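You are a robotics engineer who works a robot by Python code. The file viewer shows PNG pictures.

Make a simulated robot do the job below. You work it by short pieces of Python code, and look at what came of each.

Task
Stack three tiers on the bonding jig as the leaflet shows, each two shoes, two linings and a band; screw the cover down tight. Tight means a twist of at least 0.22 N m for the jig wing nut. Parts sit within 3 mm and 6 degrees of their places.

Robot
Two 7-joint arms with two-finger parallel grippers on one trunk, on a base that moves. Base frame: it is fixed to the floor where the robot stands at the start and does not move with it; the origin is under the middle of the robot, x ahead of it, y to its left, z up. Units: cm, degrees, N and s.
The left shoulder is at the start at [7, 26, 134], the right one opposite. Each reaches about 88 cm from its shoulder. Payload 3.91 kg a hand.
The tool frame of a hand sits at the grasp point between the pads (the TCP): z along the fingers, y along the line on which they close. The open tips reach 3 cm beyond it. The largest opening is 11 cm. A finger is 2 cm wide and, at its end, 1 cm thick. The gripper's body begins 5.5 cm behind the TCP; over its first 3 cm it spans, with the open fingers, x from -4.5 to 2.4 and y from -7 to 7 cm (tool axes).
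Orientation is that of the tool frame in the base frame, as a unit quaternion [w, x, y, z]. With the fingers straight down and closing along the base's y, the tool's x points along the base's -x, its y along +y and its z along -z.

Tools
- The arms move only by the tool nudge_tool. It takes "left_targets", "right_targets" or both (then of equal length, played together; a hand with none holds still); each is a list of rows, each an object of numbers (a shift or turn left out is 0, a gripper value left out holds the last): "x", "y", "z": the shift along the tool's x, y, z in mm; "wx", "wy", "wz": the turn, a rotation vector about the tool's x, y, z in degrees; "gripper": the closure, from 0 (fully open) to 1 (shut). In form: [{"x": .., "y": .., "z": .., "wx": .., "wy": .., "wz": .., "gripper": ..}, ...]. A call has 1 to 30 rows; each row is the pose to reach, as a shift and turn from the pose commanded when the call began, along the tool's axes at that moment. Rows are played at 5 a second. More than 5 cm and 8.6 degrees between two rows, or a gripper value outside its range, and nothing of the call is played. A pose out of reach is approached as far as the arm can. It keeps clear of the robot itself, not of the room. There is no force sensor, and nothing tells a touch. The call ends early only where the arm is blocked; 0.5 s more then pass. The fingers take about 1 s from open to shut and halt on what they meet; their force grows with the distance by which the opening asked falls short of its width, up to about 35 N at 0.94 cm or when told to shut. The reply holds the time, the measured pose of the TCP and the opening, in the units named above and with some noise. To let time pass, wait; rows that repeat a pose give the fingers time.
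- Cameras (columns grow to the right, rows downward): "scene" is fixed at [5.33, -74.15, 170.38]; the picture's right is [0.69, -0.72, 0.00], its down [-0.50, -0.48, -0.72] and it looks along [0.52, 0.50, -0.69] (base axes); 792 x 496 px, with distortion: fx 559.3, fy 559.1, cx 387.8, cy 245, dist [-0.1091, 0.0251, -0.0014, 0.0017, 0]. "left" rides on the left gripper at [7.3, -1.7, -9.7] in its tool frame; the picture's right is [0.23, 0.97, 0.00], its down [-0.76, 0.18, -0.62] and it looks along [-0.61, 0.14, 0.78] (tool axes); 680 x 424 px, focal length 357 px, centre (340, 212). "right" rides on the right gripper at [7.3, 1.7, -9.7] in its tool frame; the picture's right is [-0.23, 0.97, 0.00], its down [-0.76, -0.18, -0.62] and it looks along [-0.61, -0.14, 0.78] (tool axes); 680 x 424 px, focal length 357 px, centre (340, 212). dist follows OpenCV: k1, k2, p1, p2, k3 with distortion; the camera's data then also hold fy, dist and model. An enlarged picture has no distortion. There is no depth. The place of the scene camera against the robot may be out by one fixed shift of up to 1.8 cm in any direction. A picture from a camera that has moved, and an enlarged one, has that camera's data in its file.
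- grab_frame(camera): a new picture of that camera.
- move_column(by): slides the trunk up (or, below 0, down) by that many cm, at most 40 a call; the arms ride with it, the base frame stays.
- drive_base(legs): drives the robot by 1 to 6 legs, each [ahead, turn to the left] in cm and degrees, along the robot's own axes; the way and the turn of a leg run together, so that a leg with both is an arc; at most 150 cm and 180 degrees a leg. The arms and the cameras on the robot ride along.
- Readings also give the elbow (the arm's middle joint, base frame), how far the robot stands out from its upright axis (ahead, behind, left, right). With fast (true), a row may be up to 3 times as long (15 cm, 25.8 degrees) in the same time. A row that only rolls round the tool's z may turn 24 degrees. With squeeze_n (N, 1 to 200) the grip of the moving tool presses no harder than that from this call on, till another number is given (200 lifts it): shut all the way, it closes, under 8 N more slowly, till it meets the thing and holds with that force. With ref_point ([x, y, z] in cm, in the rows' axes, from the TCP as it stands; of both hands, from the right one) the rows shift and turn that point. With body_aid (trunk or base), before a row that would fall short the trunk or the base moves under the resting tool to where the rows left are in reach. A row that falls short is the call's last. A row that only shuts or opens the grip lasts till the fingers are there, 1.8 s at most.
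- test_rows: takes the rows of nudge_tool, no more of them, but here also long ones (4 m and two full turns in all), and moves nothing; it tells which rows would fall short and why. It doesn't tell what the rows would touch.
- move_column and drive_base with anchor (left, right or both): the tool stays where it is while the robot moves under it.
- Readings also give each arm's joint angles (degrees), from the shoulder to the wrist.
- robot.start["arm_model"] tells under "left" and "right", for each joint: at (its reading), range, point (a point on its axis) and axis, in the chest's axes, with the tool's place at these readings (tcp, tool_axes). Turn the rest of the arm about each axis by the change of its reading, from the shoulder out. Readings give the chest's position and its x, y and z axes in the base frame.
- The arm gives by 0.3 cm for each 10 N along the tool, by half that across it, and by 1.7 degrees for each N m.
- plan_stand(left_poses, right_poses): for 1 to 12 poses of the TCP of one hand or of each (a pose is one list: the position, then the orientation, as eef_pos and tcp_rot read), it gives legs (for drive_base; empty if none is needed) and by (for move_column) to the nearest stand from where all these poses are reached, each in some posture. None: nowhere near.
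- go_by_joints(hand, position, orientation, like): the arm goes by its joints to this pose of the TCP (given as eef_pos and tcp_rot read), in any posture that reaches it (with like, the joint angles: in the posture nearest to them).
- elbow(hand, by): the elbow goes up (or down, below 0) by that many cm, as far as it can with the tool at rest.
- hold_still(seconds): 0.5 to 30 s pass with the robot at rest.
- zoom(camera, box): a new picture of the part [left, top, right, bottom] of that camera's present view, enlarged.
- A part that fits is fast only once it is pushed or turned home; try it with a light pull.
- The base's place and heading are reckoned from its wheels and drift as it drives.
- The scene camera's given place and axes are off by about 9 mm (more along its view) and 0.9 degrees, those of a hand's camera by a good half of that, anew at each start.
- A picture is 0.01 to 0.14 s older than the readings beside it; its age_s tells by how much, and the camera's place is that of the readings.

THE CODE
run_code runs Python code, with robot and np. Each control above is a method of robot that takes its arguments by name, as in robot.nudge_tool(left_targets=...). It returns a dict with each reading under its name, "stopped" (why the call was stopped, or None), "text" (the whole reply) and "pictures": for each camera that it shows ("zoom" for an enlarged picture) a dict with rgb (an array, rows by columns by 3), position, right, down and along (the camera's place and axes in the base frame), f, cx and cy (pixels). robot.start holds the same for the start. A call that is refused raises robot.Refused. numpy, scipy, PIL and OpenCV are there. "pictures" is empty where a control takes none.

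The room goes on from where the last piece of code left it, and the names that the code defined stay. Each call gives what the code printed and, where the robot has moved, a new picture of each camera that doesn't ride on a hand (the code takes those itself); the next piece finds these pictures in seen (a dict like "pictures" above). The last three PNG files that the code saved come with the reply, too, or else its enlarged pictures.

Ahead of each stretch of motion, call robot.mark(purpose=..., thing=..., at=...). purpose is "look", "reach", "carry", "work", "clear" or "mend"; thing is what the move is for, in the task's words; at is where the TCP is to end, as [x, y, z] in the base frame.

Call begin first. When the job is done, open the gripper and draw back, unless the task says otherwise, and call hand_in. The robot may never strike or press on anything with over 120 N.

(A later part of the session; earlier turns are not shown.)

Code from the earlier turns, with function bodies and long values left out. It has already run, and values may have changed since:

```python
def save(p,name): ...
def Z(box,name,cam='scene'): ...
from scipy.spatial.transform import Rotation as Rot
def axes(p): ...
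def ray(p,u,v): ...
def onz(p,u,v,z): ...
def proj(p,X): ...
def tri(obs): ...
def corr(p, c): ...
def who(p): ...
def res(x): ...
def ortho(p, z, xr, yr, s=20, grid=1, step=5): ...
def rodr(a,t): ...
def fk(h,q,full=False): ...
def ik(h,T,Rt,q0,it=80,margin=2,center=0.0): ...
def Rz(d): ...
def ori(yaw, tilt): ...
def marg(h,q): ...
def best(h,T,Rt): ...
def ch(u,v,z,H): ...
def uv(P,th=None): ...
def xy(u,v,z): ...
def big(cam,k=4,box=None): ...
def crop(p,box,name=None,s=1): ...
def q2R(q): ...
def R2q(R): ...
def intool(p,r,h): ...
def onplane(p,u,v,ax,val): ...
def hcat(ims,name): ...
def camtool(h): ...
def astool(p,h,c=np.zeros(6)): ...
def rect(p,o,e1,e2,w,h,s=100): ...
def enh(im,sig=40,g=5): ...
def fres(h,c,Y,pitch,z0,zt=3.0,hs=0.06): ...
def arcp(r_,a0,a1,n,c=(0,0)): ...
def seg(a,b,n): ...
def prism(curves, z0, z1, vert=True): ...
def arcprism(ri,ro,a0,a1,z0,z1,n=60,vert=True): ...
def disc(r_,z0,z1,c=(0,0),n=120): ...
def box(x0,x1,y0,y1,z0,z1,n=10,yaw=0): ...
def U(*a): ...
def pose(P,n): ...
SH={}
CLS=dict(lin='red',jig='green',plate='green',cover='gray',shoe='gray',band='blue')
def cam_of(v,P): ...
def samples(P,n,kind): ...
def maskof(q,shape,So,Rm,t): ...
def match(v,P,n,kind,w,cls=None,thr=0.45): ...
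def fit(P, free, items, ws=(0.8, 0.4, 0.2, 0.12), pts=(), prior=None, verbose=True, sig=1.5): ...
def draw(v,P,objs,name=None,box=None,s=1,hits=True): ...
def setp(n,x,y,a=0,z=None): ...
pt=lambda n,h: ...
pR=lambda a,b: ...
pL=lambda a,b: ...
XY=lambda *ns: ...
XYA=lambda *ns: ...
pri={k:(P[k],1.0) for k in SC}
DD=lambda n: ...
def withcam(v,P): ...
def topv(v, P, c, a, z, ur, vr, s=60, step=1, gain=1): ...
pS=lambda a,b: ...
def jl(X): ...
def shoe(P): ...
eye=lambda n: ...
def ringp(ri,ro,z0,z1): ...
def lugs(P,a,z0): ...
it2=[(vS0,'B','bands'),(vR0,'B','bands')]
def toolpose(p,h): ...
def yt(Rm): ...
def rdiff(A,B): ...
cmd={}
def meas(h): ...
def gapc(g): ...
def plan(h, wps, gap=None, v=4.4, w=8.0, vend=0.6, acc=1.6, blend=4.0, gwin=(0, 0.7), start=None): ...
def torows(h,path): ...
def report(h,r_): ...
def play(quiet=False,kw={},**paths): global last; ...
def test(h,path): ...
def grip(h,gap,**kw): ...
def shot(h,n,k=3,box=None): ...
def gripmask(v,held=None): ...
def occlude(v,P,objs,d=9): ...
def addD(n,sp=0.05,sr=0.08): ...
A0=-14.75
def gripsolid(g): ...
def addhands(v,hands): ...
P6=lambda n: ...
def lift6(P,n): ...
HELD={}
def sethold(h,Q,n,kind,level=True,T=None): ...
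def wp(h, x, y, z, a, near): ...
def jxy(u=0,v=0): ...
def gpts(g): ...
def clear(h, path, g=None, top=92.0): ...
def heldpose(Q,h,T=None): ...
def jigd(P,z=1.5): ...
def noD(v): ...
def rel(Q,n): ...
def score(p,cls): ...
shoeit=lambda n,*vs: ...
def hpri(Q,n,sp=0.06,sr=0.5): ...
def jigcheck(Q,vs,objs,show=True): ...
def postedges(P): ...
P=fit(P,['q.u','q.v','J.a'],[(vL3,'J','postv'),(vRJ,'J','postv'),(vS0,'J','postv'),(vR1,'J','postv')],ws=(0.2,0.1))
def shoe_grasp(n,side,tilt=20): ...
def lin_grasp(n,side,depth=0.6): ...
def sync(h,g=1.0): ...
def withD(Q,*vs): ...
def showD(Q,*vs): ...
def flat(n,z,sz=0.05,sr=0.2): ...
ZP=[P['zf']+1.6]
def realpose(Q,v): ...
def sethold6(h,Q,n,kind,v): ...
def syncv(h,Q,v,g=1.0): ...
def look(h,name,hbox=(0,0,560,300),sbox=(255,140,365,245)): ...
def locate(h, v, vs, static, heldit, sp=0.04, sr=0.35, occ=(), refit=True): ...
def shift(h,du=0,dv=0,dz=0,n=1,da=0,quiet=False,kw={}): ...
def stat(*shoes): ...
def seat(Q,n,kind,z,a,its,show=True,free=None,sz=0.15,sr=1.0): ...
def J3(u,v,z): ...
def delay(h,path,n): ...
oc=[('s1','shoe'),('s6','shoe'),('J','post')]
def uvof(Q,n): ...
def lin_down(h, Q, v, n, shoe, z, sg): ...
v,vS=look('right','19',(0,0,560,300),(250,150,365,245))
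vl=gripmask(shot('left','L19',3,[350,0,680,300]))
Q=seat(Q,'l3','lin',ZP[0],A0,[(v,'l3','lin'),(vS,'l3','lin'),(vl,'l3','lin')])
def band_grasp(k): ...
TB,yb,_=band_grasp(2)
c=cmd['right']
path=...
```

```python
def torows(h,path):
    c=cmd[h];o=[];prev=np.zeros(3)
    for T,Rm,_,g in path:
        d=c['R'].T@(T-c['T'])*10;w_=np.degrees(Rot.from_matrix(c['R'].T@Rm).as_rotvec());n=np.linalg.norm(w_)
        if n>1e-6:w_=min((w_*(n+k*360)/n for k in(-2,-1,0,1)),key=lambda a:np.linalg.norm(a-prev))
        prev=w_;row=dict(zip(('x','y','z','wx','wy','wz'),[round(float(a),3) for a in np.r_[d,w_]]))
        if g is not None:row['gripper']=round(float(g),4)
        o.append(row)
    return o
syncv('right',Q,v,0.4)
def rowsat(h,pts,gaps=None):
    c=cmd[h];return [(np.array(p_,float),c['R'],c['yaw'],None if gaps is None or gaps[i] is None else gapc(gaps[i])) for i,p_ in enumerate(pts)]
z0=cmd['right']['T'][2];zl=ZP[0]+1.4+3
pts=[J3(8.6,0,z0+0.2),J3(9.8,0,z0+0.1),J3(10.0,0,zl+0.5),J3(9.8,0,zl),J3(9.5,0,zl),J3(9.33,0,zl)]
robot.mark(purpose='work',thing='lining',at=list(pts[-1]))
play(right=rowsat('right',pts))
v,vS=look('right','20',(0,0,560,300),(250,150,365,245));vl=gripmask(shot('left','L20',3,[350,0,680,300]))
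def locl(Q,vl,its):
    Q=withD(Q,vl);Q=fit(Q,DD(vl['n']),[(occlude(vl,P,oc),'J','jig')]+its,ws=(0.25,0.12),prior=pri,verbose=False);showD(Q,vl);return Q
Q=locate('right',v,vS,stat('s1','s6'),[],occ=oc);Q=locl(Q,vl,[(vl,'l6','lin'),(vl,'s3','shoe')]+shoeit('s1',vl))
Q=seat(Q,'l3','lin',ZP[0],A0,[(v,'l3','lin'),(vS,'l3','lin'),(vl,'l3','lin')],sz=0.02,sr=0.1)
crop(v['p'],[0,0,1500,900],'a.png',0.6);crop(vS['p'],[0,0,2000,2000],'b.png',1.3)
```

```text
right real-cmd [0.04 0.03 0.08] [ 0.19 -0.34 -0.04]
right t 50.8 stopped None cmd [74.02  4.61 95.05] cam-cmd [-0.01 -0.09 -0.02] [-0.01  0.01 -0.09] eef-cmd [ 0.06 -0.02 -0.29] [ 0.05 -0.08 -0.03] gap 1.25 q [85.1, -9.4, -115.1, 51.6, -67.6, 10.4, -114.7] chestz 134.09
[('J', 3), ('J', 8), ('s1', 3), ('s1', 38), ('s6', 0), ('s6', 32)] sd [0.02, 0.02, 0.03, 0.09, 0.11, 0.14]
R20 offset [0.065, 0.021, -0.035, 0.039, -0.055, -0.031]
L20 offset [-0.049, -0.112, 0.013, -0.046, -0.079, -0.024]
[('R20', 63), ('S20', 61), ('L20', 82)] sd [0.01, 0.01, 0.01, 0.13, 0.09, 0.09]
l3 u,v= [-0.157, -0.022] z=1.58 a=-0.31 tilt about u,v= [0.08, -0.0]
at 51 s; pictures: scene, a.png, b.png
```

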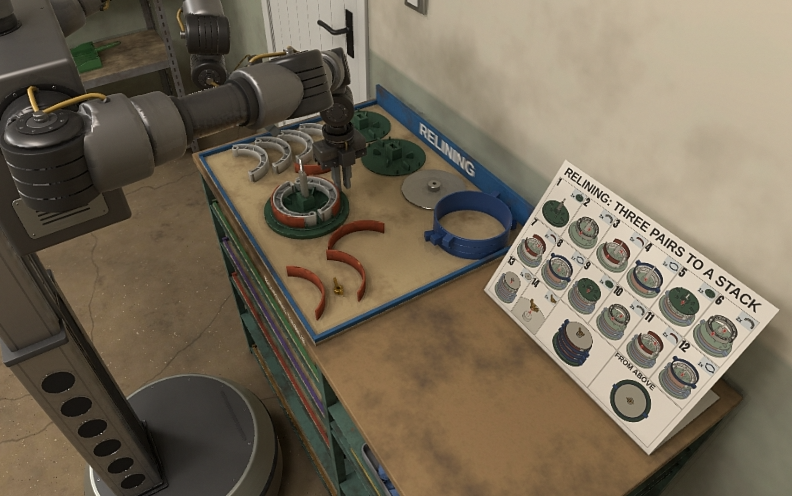

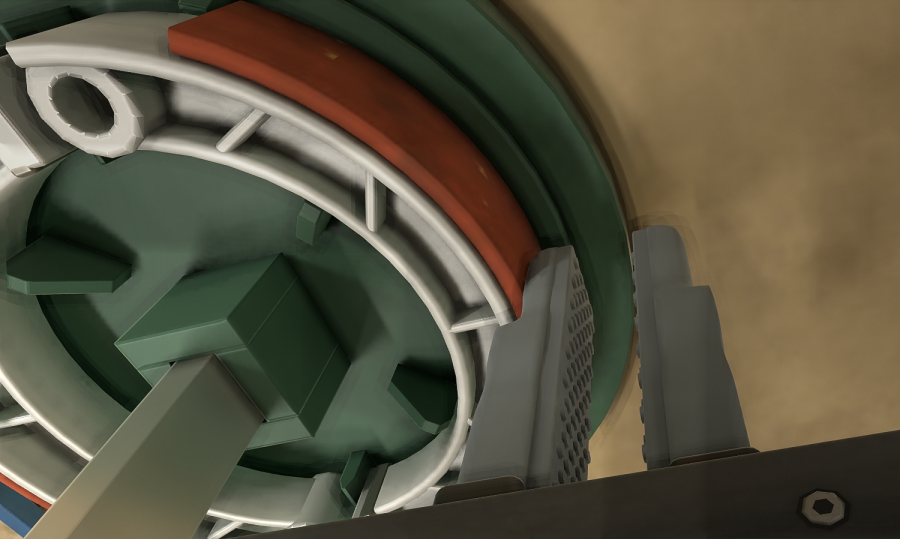

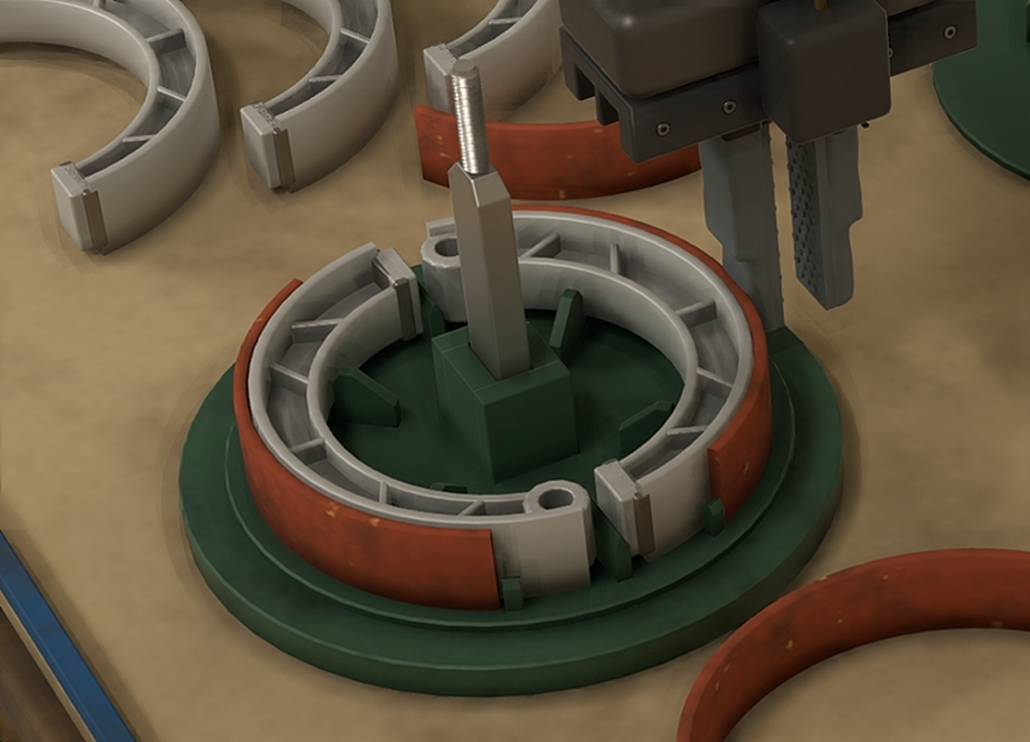

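```python
for k in P6('l3'):P[k]=Q[k]
c=cmd['right']
path=plan('right',[(c['T']+Rz(A0)@[0.6,0,0.3],c['yaw'],0),(c['T']+Rz(A0)@[0.8,0,5.5],c['yaw'],0),(np.array([75,-8,103.5]),-30,0),(TB+[0,0,6],yb+20,0),(TB+[0,0,3.2],yb,0)],gap=3.2,w=20,blend=3,gwin=(0.3,0.8));clear('right',path);test('right',path)
robot.mark(purpose='reach',thing='band',at=list(TB))
try: play(right=path)
except robot.Refused as e: print('refused',e)
```

```text
hand-post [3.5, 4.3, 5.6, 6.6, 8.1, 10.1, 12.7, 14.6, 17.0, 19.2, 21.5, 23.3, 25.3, 27.4, 28.4, 27.9, 27.7]
hand z [93.3, 96.2, 98.0, 98.6, 99.1, 99.7, 100.2, 100.4, 100.1, 99.9, 99.6, 99.4, 99.1, 98.8, 97.8, 96.7, 96.0]
17 rows: every row is in reach
refused row 3 steps farther than a row can; nothing moved
at 51 s; pictures: scene
```

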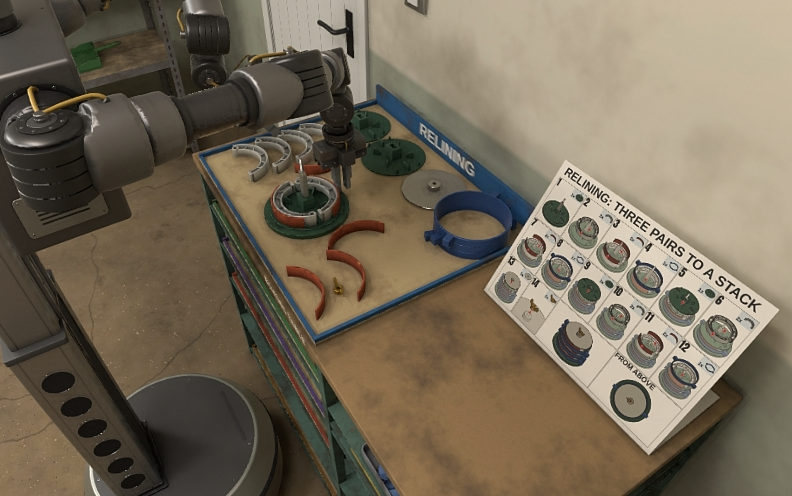

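```python
c=cmd['right']
path=plan('right',[(c['T']+Rz(A0)@[0.6,0,0.3],c['yaw'],0),(c['T']+Rz(A0)@[0.8,0,5.5],c['yaw'],0),(np.array([75,-8,103.5]),-30,0),(TB+[0,0,6],yb+20,0),(TB+[0,0,3.2],yb,0)],gap=3.2,w=11,blend=3,gwin=(0.3,0.8));print(len(path))
play(right=path,kw=dict(fast=True))
v,vS=look('right','21',(0,0,680,300),(405,175,530,275))
P['B.a0']=-34.7
Q=withD(P,v);Q=fit(Q,DD(v['n']),[(v,'B','bands'),(v,'l4','lin'),(v,'l2','lin')],ws=(0.25,0.12),prior=pri);T,Rm=realpose(Q,v);print(T-cmd['right']['T'],rdiff(Rm,cmd['right']['R']))
draw(v,Q,[('B','bands')],'a.png',s=0.7);
```

```text
27
right t 56.7 stopped None cmd [ 75.61 -25.78  99.05] cam-cmd [ 0.03 -0.04 -0.17] [-0.05  0.21  0.  ] eef-cmd [ 0.06  0.07 -0.22] [-0.12  0.22  0.11] gap 3.17 q [86.7, 13.5, -112.8, 34.8, -73.6, 17.2, 95.4] chestz 134.02
R21:B n83 m0.7 | R21:l4 n0 m0.0 | R21:l2 n0 m0.0
R21.d0=-0.034(0.027), R21.d1=0.012(0.018), R21.d2=0.006(0.045), R21.d3=0.062(0.122), R21.d4=-0.038(0.128), R21.d5=-0.038(0.103)
[-0.01 -0.02 -0.17] [ 0.01  0.17 -0.03]
at 57 s; pictures: scene, a.png
```

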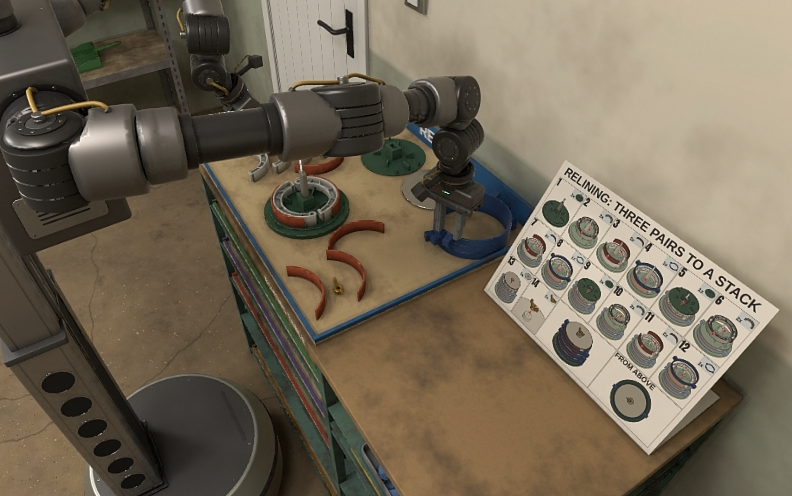

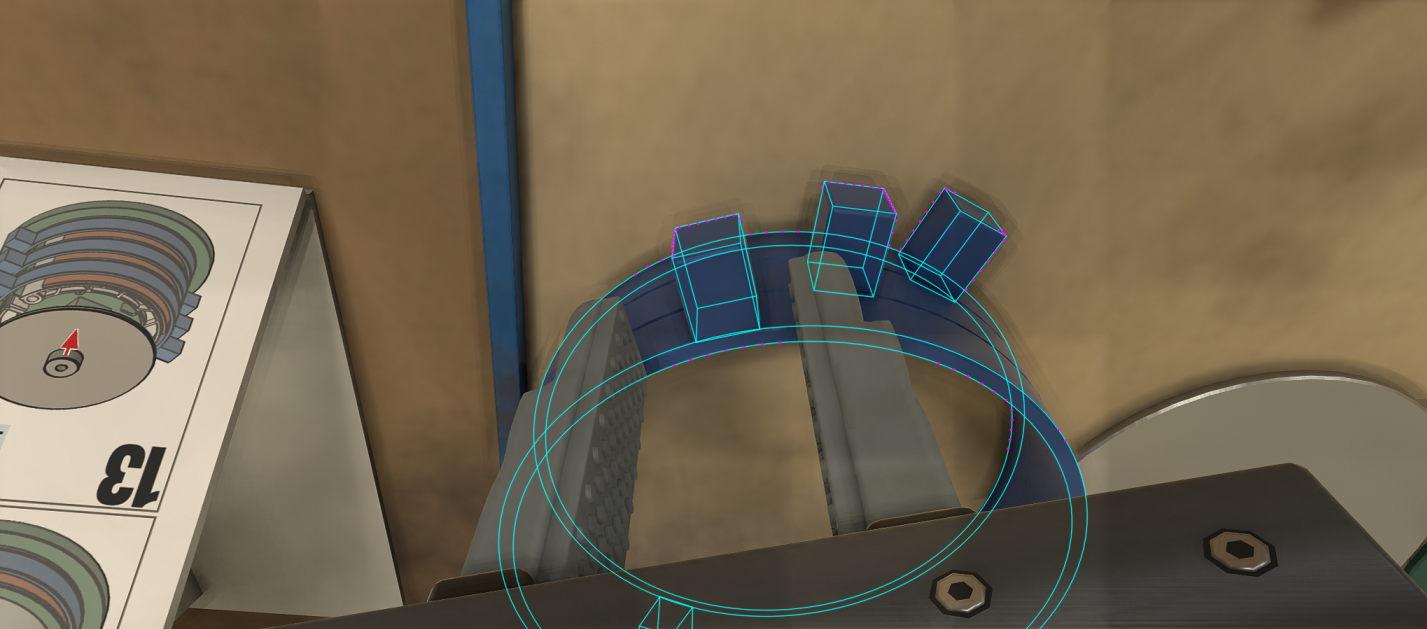

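```python
vR21=v;addD('R21',0.08,0.15)
P=fit(P,XY('B')+DD('R21')+['B.a0','B.a1','B.a2','b.h','b.ri','b.ro','b.L','b.w','b.lz1'],it2+[(v,'B','bands')],ws=(0.15,0.1),prior=pri)
syncv('right',P,v,0.8);TB,yb,_=band_grasp(2)
play(right=plan('right',[(TB,yb,0)],v=1.5,vend=0.4))
grip('right',0)
P.update({'b2.x':P['B.x'],'b2.y':P['B.y'],'b2.z':P['zf']+3.6,'b2.a':P['B.a2'],'b2.rx':0,'b2.ry':0})
c=cmd['right'];Rm,t=pose(P,'b2');HELD['right']=dict(n='b2',kind='band',R=c['R'].T@Rm,t=c['R'].T@(t-c['T']))
robot.mark(purpose='carry',thing='band',at=list(J3(0,-9.5,ZP[0]+3.2)))
play(right=plan('right',[(TB+[0,0,2.0],yb,0)],v=1.2,vend=0.5))
v,vS=look('right','22',(0,0,680,300),(405,175,530,275))
Q=heldpose(P,'right');fit.M=[]
draw(v,Q,[('b2','band')],'a.png',s=0.6);draw(vS,Q,[('b2','band')],'b.png',s=1.4);
```

```text
S0:B n209 m0.2 | R0:B n125 m0.2 | R21:B n81 m0.4
B.x=85.070(0.021), B.y=-24.921(0.015), R21.d0=-0.031(0.033), R21.d1=0.016(0.027), R21.d2=0.005(0.057), R21.d3=0.057(0.125), R21.d4=-0.033(0.132), R21.d5=-0.041(0.119), B.a0=-34.698(0.135), B.a1=-14.726(0.161), B.a2=5.067(0.185), b.h=1.760(0.012), b.ri=7.957(0.018), b.ro=8.355(0.019), b.L=10.350(0.016), b.w=0.758(0.011), b.lz1=1.677(0.043)
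right real-cmd [-0.   -0.02 -0.17] [ 0.01  0.18 -0.04]
right t 57.8 stopped None cmd [ 75.61 -25.76  95.85] cam-cmd [-0.05 -0.07  0.05] [-0.06  0.27  0.2 ] eef-cmd [-0.02  0.11 -0.11] [-0.02  0.34  0.44] gap 3.17 q [83.5, 11.4, -114.7, 30.0, -70.9, 18.7, 94.0] chestz 134.03
right t 58.6 stopped None cmd [ 75.61 -25.76  95.85] cam-cmd [-0.02 -0.1   0.03] [-0.07  0.24  0.16] eef-cmd [ 0.01  0.09 -0.13] [-0.01  0.11  0.21] gap 1.56 q [83.4, 11.3, -114.8, 29.8, -70.8, 18.8, 93.9] chestz 134.02
right t 59.7 stopped None cmd [ 75.61 -25.76  97.85] cam-cmd [-0.14 -0.02  0.06] [0.19 0.12 0.26] eef-cmd [-0.11  0.07 -0.22] [0.34 0.13 0.32] gap 1.56 q [85.5, 13.7, -111.8, 34.5, -73.0, 16.3, 94.9] chestz 134.01
at 60 s; pictures: scene, a.png, b.png
```

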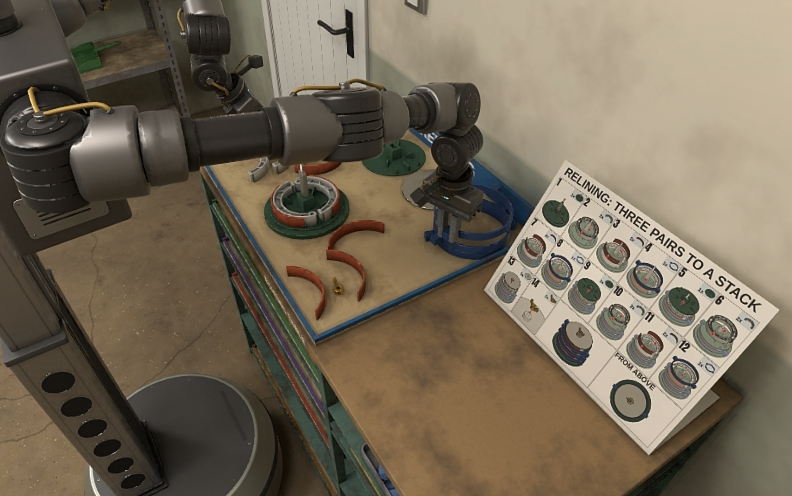

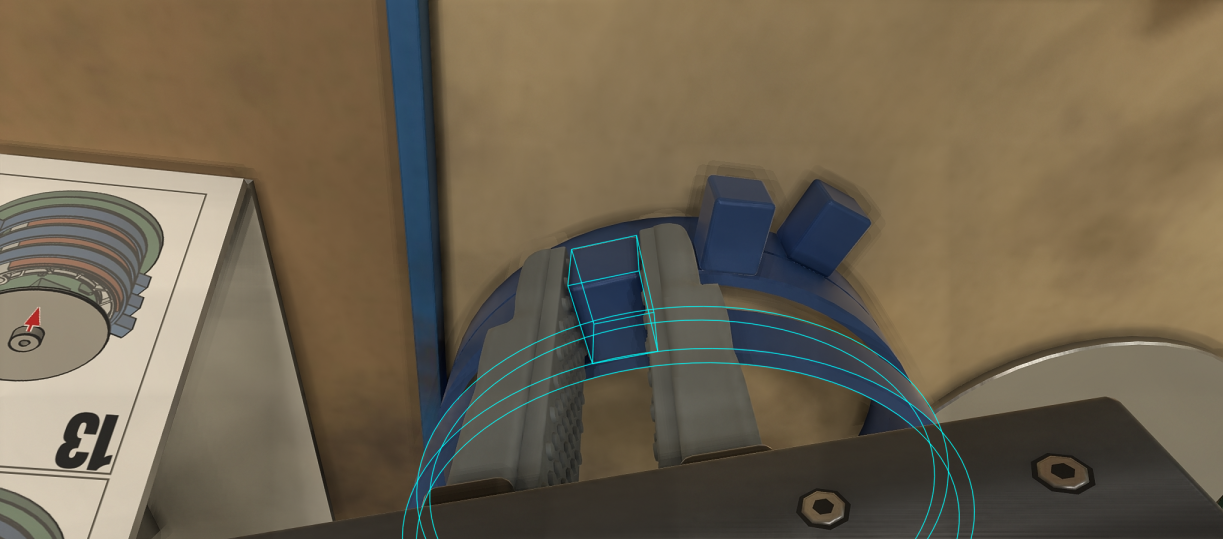

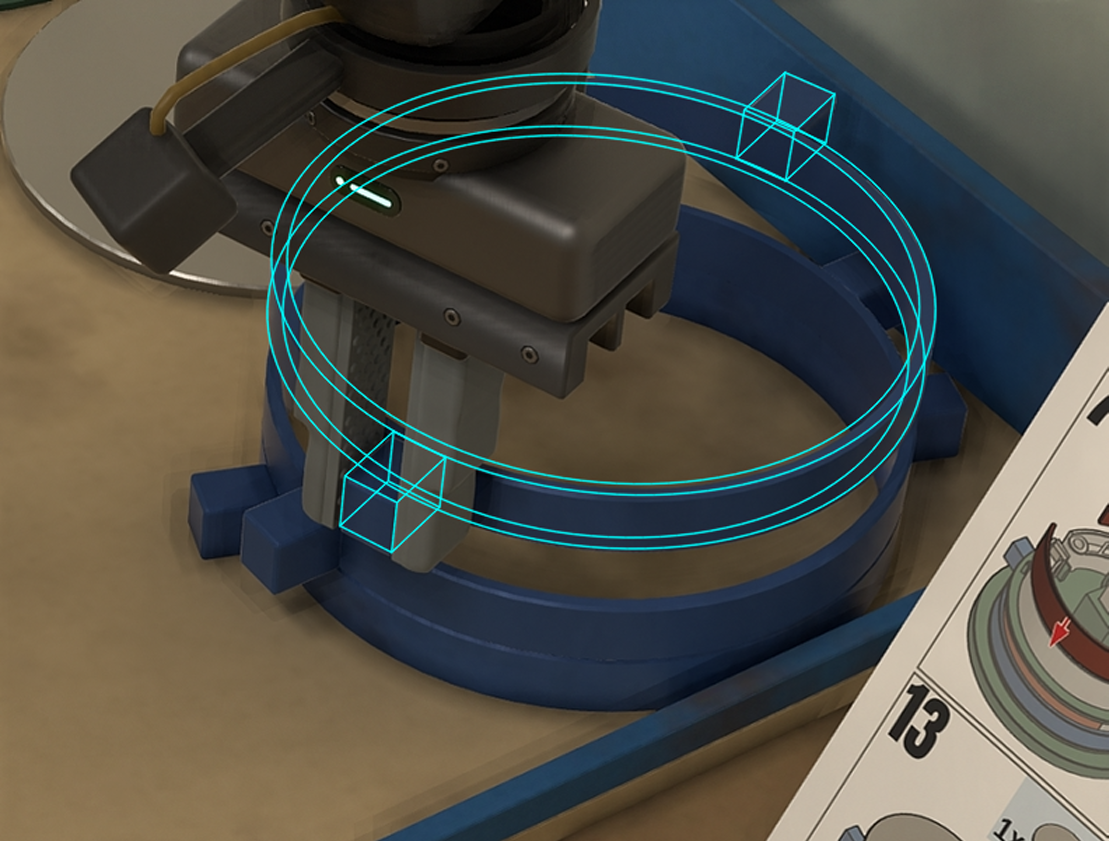

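```python
def wp(h,x,y,z,a,near,tu=0,tv=0):
    H=HELD[h];Rp=Rot.from_rotvec(np.radians(Rz(A0)@[tu,tv,0])).as_matrix()@Rz(a);Rt=Rp@H['R'].T;T=np.array([x,y,z])-Rt@H['t'];yw,tl,_=yt(Rt);yw+=360*np.round((near-yw)/360)
    return (T,yw,tl,rdiff(Rt,ori(yw,tl)))
SH['bands2']=lambda P:U(ringp(P['b.ri'],P['b.ro'],0,1.8+P['b.h']),lugs(P,P['B.a0'],0),lugs(P,P['B.a1'],1.8));CLS['bands2']='blue'
Q=locate('right',v,vS,[('B','bands2')],[(v,'b2','band'),(vS,'b2','band')],sp=0.1,sr=0.5)
sethold6('right',Q,'b2','band',v);syncv('right',Q,v,0.4);print(HELD['right'])
AB=A0+90
W=[wp('right',Q['b2.x']-1.5,Q['b2.y']+2,100,Q['b2.a'],-175),wp('right',*jxy(14,-12),106,40,-140),wp('right',*jxy(0,0),106,AB-8,-110),wp('right',*jxy(0,0),99,AB,-105,-3),wp('right',*jxy(-0.03,0.05),ZP[0]+3.6,AB,-105,-3)]
path=plan('right',W,blend=4,v=4.0,w=7);clear('right',path,1.6);test('right',path)
save(draw(vS,Q,[],s=0.5),'a.png')
```

```text
[('B', 64)] sd [0.03, 0.02, 0.05, 0.13, 0.14, 0.11]
R22 offset [-0.016, -0.014, -0.03, -0.003, 0.025, -0.045]
b2 u,v= [27.366, -25.777] z=5.61 a=20.03 tilt about u,v= [0.14, 0.19]
[('R22', 18), ('S22', 54)] sd [0.04, 0.03, 0.06, 0.5, 0.3, 0.34]
b2 u,v= [27.411, -25.794] z=5.59 a=20.03 tilt about u,v= [0.4, 0.02]
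right real-cmd [-0.16 -0.04  0.03] [0.18 0.15 0.21]
{'n': 'b2', 'kind': 'band', 'R': array([[-1.,  0.,  0.],
       [ 0.,  1., -0.],
       [-0., -0., -1.]]), 't': array([-9.54, -0.03,  3.22])}
hand-post [27.1, 26.5, 25.0, 23.4, 21.6, 20.2, 18.9, 17.3, 14.5, 11.8, 9.6, 8.2, 6.6, 4.7, 4.0, 4.0]
part-post [27.6, 26.2, 23.1, 20.0, 17.0, 14.1, 11.2, 7.5, 3.6, 2.5, 5.5, 7.4, 6.8, 6.7, 6.7, 6.7]
part z [95.9, 98.5, 100.9, 102.1, 103.2, 104.4, 105.4, 106.0, 106.0, 106.0, 105.9, 103.4, 99.5, 96.6, 94.7, 93.7]
16 rows: every row is in reach
at 60 s; pictures: scene, a.png
```

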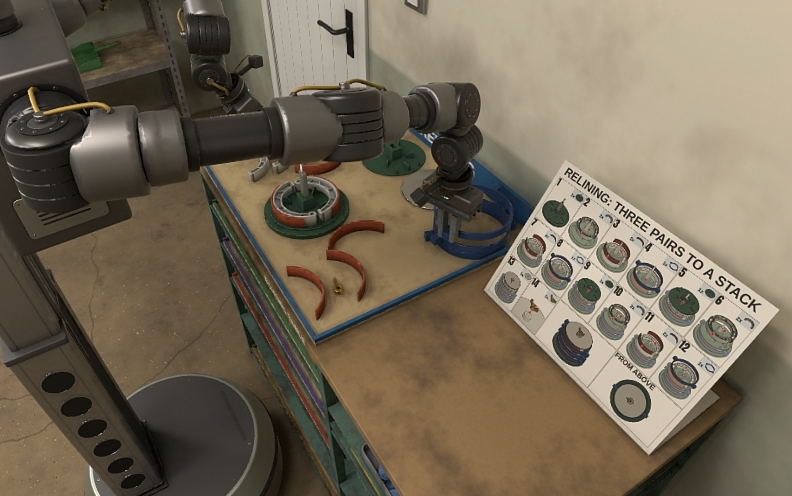

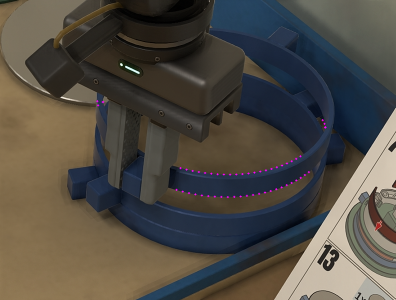

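```python
path=plan('right',W,blend=4,v=3.6,w=6.5,vend=0.4);play(right=path)
v,vS=look('right','23',(0,0,680,300),(250,150,365,245));vl=gripmask(shot('left','L23',3,[330,0,680,320]))
oc=[('s1','shoe'),('s6','shoe'),('J','post'),('l3','lin'),('l5','lin')]
Q=locate('right',v,vS,stat('s1','s6')+[('l3','lin'),('l5','lin'),('l4','lin')],[],occ=oc,refit=False)
Q=withD(Q,vl);addhands(vl,['right']);Q=fit(Q,DD(vl['n']),[(occlude(vl,Q,oc+[('b2','band')]),'J','jig'),(vl,'l6','lin'),(vl,'s3','shoe'),(vl,'s2','shoe'),(vl,'s4','shoe')],ws=(0.25,0.12),prior=pri,verbose=False);showD(Q,vl)
Q=fit(Q,P6('b2'),[(w,'b2','band') for w in(v,vS,vl)],ws=(0.3,0.15,0.1),prior=hpri(Q,'b2',0.15,1));rel(Q,'b2')
draw(v,Q,[('b2','band')],'a.png',s=0.6);draw(vS,Q,[],'b.png',s=1.3);draw(vl,Q,[('b2','band')],'c.png',s=0.7);
```

```text
right t 63.6 stopped None cmd [62.56 -1.98 98.  ] cam-cmd [-0.03  0.02  0.12] [-0.18 -0.49 -0.13] eef-cmd [-0.05 -0.07  0.01] [-0.3  -0.44 -0.03] gap 1.56 q [94.8, 7.5, -118.9, 97.2, -64.8, 0.7, 89.7] chestz 133.98
[('J', 36), ('J', 0), ('s1', 0), ('s1', 7), ('s6', 0), ('s6', 1), ('l3', 0), ('l5', 22), ('l4', 116)] sd [0.02, 0.02, 0.02, 0.11, 0.11, 0.04]
R23 offset [-0.032, -0.027, -0.045, -0.017, 0.007, 0.038]
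b2 u,v= [-0.041, 0.021] z=5.26 a=89.89 tilt about u,v= [-3.07, -0.51]
L23 offset [-0.043, 0.001, 0.001, -0.059, 0.006, 0.038]
R23:b2 n17 m0.7 | S23:b2 n131 m0.6 | L23:b2 n60 m1.0
b2.x=64.971(0.010), b2.y=7.051(0.015), b2.z=94.238(0.014), b2.a=75.152(0.255), b2.rx=-3.387(0.144), b2.ry=0.334(0.155)
b2 u,v= [-0.045, 0.06] z=5.19 a=89.90 tilt about u,v= [-3.36, -0.54]
at 64 s; pictures: scene, a.png, b.png, c.png
```

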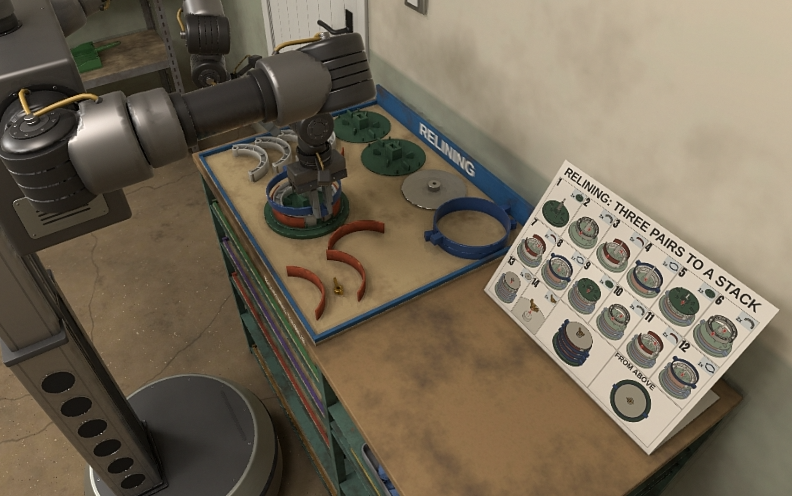

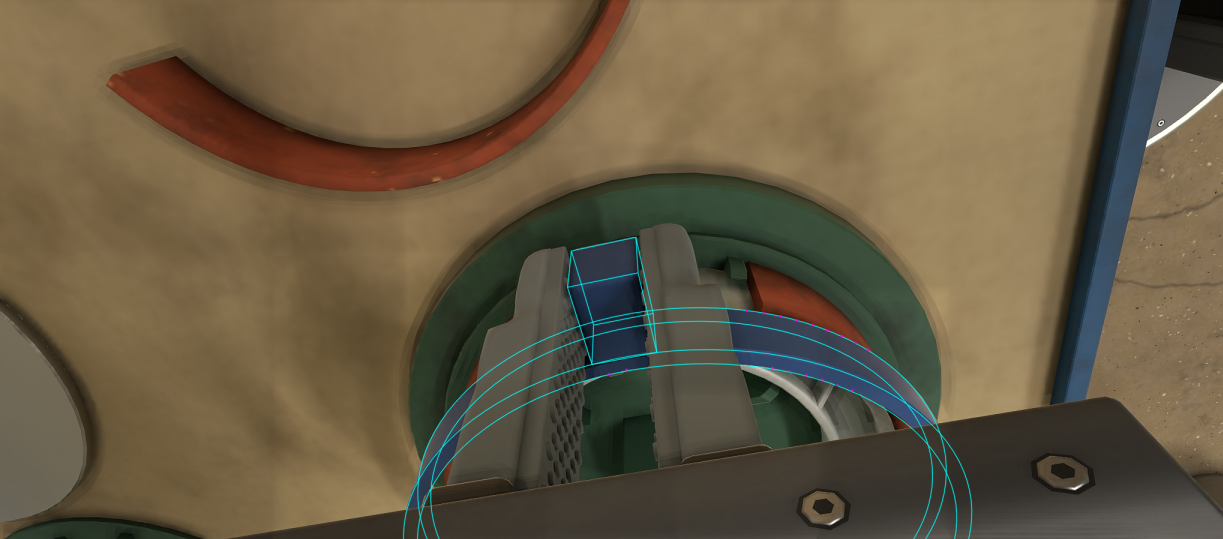

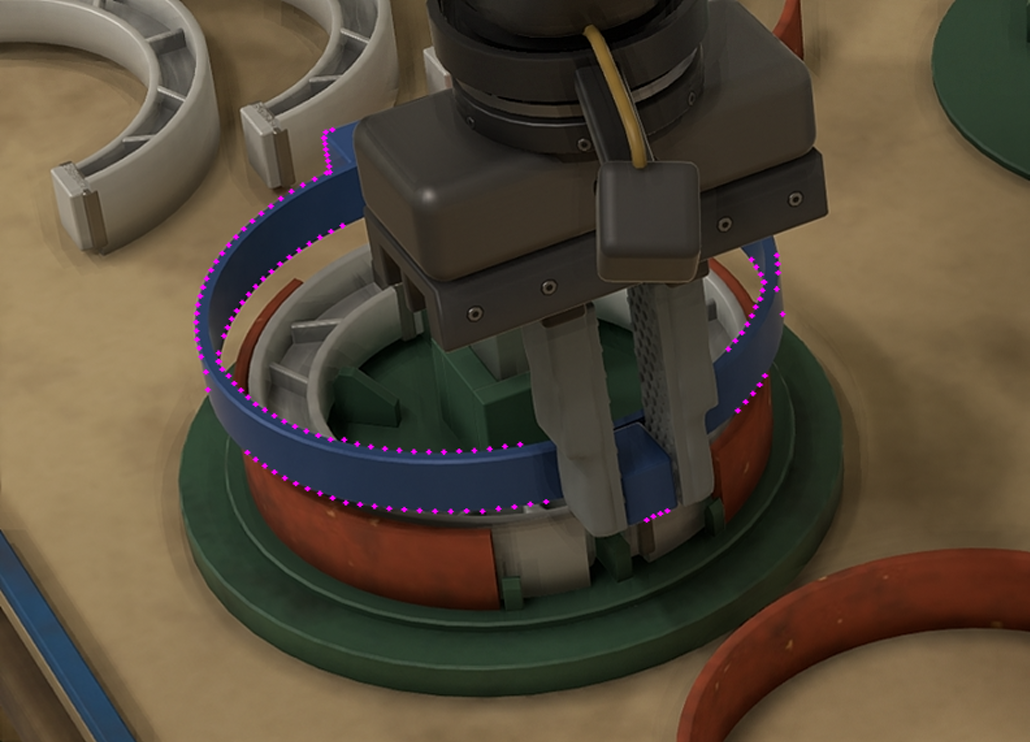

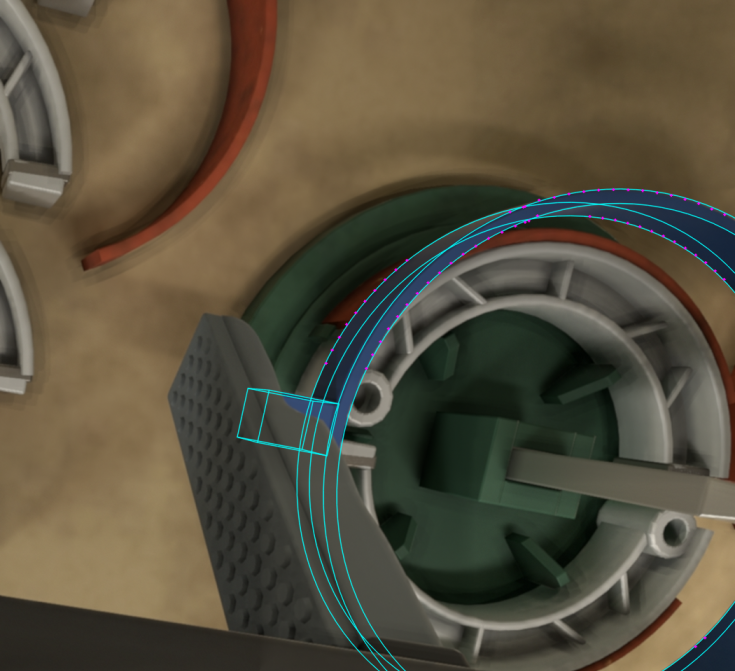

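```python
sethold6('right',Q,'b2','band',v);syncv('right',Q,v,0.5)
W=[wp('right',*jxy(-0.05,0.05),ZP[0]+2.75,AB,-105,-3),wp('right',*jxy(-0.05,-0.02),ZP[0]+2.3,AB,-105,-2),wp('right',*jxy(-0.04,-0.03),ZP[0]+1.6,AB,-105,0)]
path=plan('right',W,v=0.4,w=1.0,vend=0.2,blend=0.2);print(len(path));play(right=path)
def bandlook(name,n,stl,stl2):
    v,vS=look('right',name,(100,0,600,280),(250,145,365,245));vl=addhands(gripmask(shot('left','L'+name,3,[330,0,680,320])),['right'])
    Q=locate('right',v,vS,[('J','jig')]+stl,[],occ=oc,refit=False)
    Q=withD(Q,vl);Q=fit(Q,DD(vl['n']),[(occlude(vl,Q,oc+[(n,'band')]),'J','jig')]+[(vl,)+it for it in stl2],ws=(0.25,0.12),prior=pri,verbose=False);showD(Q,vl)
    Q=fit(Q,P6(n),[(w,n,'band') for w in(v,vS,vl)],ws=(0.4,0.2,0.1),prior=hpri(Q,n,0.2,2),verbose=False);print([len(m[0]) for it,m in fit.M]);rel(Q,n)
    return Q,v,vS,vl
sl=[('l6','lin'),('s3','shoe'),('s2','shoe'),('s4','shoe')]
Q,v,vS,vl=bandlook('24','b2',[('l4','lin')],sl)
crop(vS['p'],[0,0,2000,2000],'b.png',1.3);crop(vl['p'],[0,0,2000,2000],'c.png',0.7);
```

```text
right real-cmd [-0.06 -0.01  0.07] [-0.2  -0.48 -0.1 ]
7
right t 65.7 stopped None cmd [62.48 -2.29 95.53] cam-cmd [ 0.01 -0.07  0.09] [-0.08  0.48 -0.15] eef-cmd [ 0.04  0.13 -0.26] [-0.12  0.51 -0.19] gap 1.56 q [91.5, 9.7, -119.2, 95.4, -61.2, -0.9, 86.0] chestz 133.98
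[('J', 33), ('l4', 85)] sd [0.02, 0.01, 0.04, 0.11, 0.13, 0.06]
R24 offset [0.022, 0.071, -0.079, 0.096, 0.023, 0.076]
b2 u,v= [-0.022, -0.028] z=3.19 a=89.93 tilt about u,v= [-0.11, 0.49]
L24 offset [-0.011, -0.006, 0.001, -0.007, 0.003, -0.001]
[15, 110, 9]
b2 u,v= [0.021, 0.008] z=3.13 a=-89.95 tilt about u,v= [0.05, -0.03]
at 66 s; pictures: scene, b.png, c.png
```

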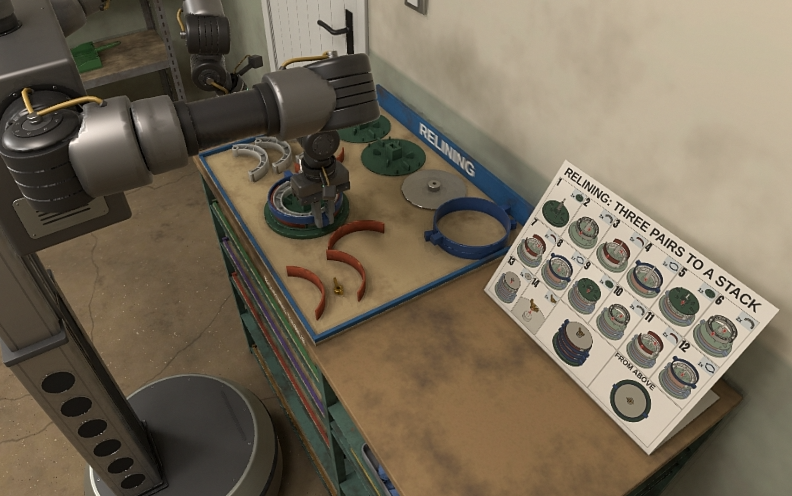

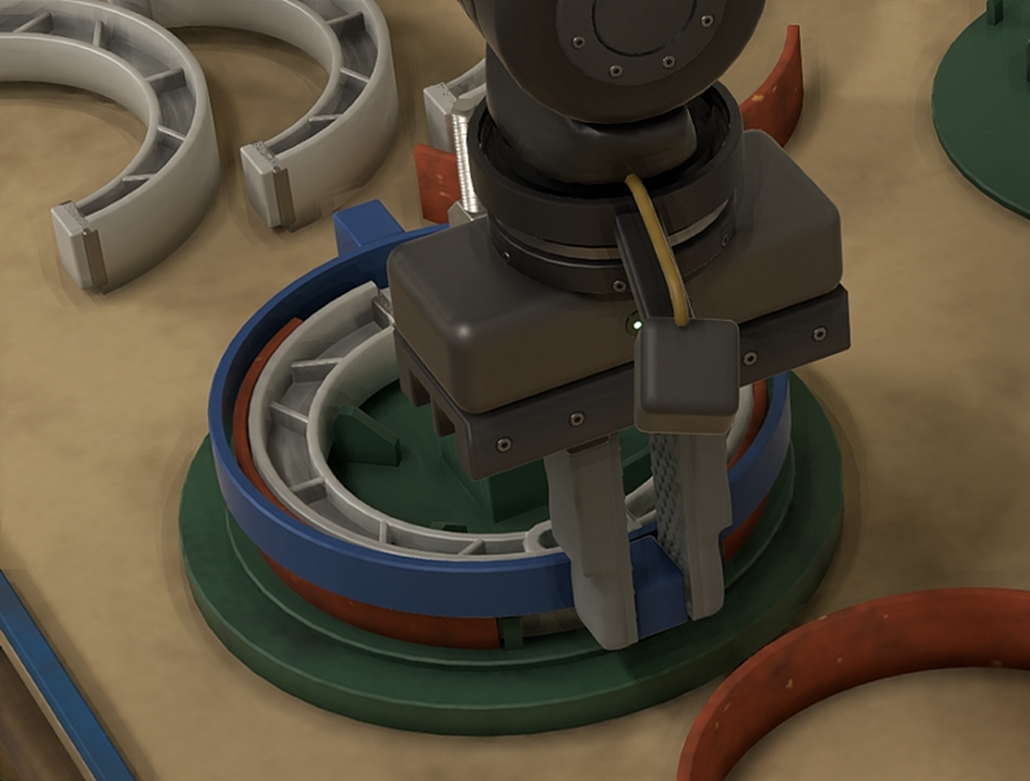

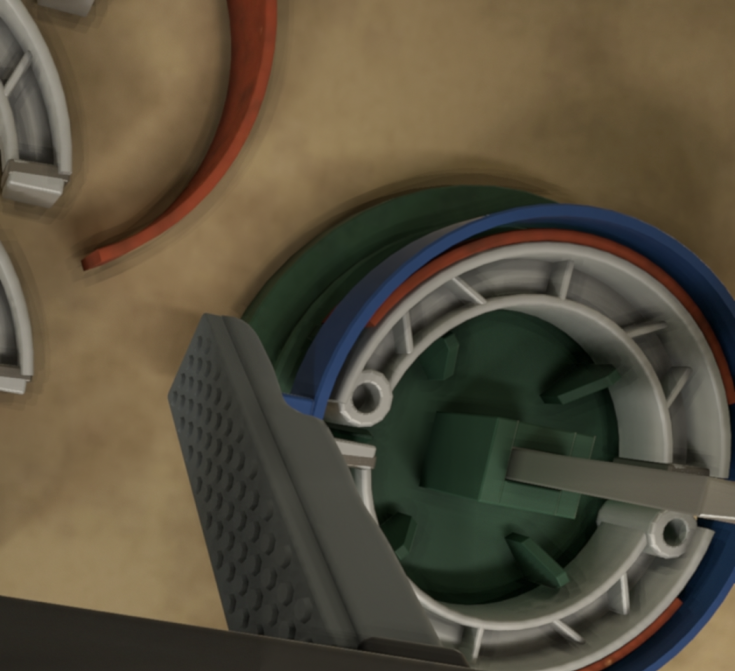

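```python
c=cmd['right'];dz=Q['b2.z']-ZP[0]
play(right=rowsat('right',[c['T']-[0,0,dz*f_] for f_ in(0.2,0.45,0.7,0.9,1.0)]))
Q,v,vS,vl=bandlook('25','b2',[('l4','lin')],sl)
crop(vS['p'],[0,0,2000,2000],'b.png',1.3);
```

```text
right t 67.0 stopped None cmd [62.48 -2.29 94.  ] cam-cmd [0.1  0.06 0.03] [-0.05  0.51 -0.09] eef-cmd [ 0.32  0.05 -0.19] [-0.12  0.51 -0.19] gap 1.56 q [89.7, 9.3, -119.8, 93.7, -60.4, -1.9, 85.0] chestz 133.98
[('J', 25), ('l4', 82)] sd [0.02, 0.01, 0.04, 0.12, 0.13, 0.06]
R25 offset [-0.017, -0.038, -0.039, 0.079, 0.026, 0.014]
b2 u,v= [0.018, 0.002] z=1.64 a=89.93 tilt about u,v= [-0.11, 0.52]
L25 offset [-0.032, -0.003, -0.038, -0.007, 0.035, -0.027]
[21, 100, 8]
b2 u,v= [0.004, 0.015] z=1.61 a=89.87 tilt about u,v= [0.02, 0.52]
at 67 s; pictures: scene, b.png
```

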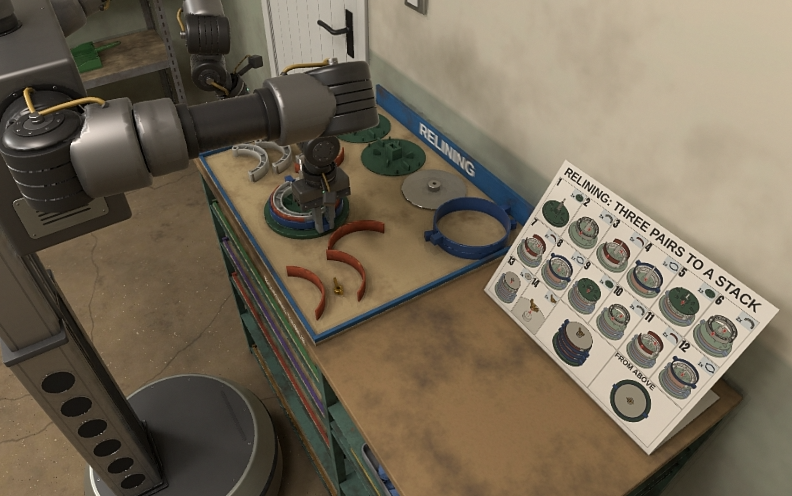

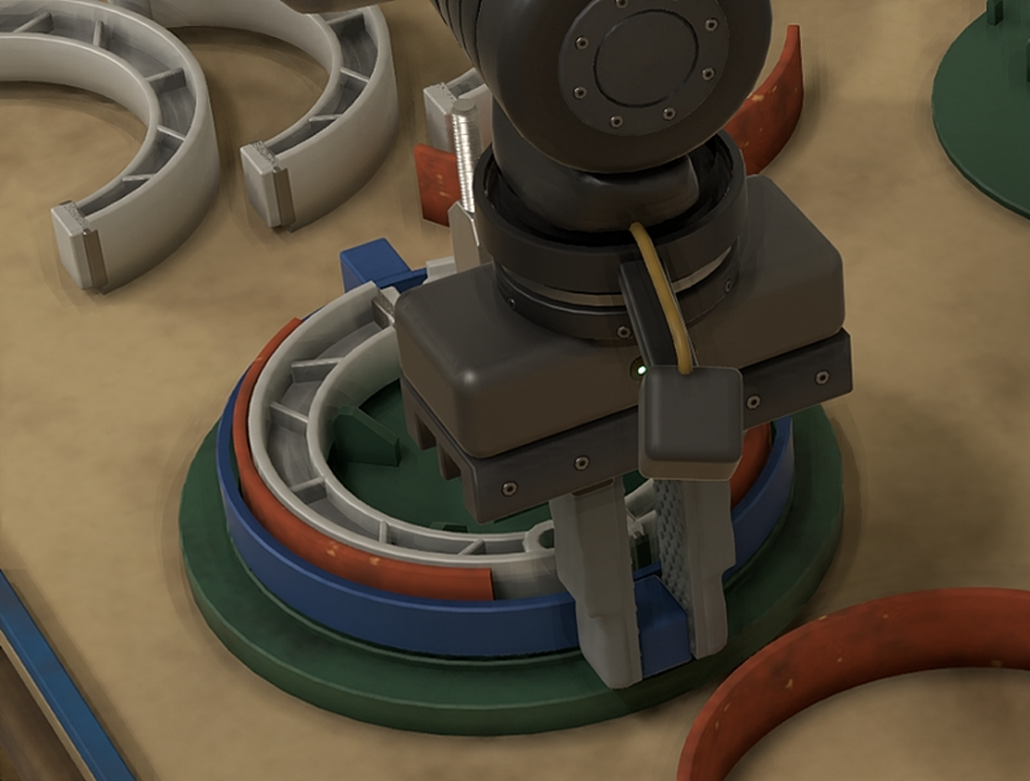

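```python
for k in P6('b2'):P[k]=Q[k]
robot.mark(purpose='clear',thing='band',at=list(cmd['right']['T']+[0,0,6]))
grip('right',2.8);HELD.pop('right')
P['pA.a']=P['pB.a']=A0
def plate_grasp(n,tilt=33):
    Rm,t=pose(P,n);Rt=ori(P[n+'.a'],tilt);return t+Rm@[0.45,0,0.3+1.3]-3*Rt[:,2],P[n+'.a'],tilt
TP,yp,tp=plate_grasp('pB');T2,y2,_=lin_grasp('l2',-90,0.5);c=cmd['right']
pr=plan('right',[(c['T']+[0,0,6],c['yaw'],0),(T2+[0,0,6],y2,0),(T2+[0,0,2.5],y2,0)],gap=2.2,gwin=(0.4,0.9),blend=3);clear('right',pr);test('right',pr)
pl=plan('left',[(TP+[-2,1,8],yp,tp),(TP+[0,0,4],yp,tp)],blend=3);clear('left',pl);test('left',pl)
robot.mark(purpose='reach',thing='spacer plate',at=list(TP))
play(left=pl,right=pr)
v,vS=look('left','26',(100,0,600,300),(250,145,365,245))
SH['pd']=lambda P:U(jigd(P,0.3),box(-0.6,0.6,-1.1,1.1,3.2,3.21,4))
draw(v,P,[('pB','pd')],'a.png',s=0.9);crop(vS['p'],[0,0,2000,2000],'b.png',1.0);
```

```text
right t 67.8 stopped None cmd [62.48 -2.29 94.  ] cam-cmd [0.11 0.01 0.04] [ 0.25  0.09 -0.1 ] eef-cmd [ 0.32  0.05 -0.19] [ 0.32  0.12 -0.03] gap 2.78 q [89.7, 9.6, -119.8, 94.0, -60.1, -2.3, 84.9] chestz 133.99
hand-post [3.9, 4.8, 8.3, 12.3, 15.8, 18.1, 18.0, 17.9]
hand z [92.4, 95.3, 97.0, 97.1, 97.2, 96.4, 94.7, 93.7]
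8 rows: every row is in reach
hand-post [12.6, 11.0, 9.7, 10.0, 11.5, 14.1, 16.5, 18.0, 18.6, 18.9]
hand z [100.8, 100.5, 100.0, 99.6, 99.1, 98.7, 98.2, 96.7, 95.0, 94.1]
10 rows: every row is in reach
left t 70.3 stopped None cmd [93.41  7.87 97.16] cam-cmd [ 0.07 -0.22 -0.09] [ 0.01  0.03 -0.17] eef-cmd [-0.11 -0.25  0.05] [ 0.11 -0.05 -0.19] gap 5.17 q [84.3, -6.6, -126.2, 36.7, -41.9, -2.3, -36.1] chestz 133.91
right t 70.3 stopped None cmd [ 59.72 -15.97  96.7 ] cam-cmd [ 0.1  -0.13  0.03] [ 0.39  0.29 -0.04] eef-cmd [ 0.02 -0.18 -0.27] [0.36 0.28 0.03] gap 2.2 q [94.7, 29.3, -122.4, 102.7, -59.6, -1.9, 72.5] chestz 133.91
at 70 s; pictures: scene, a.png, b.png
```

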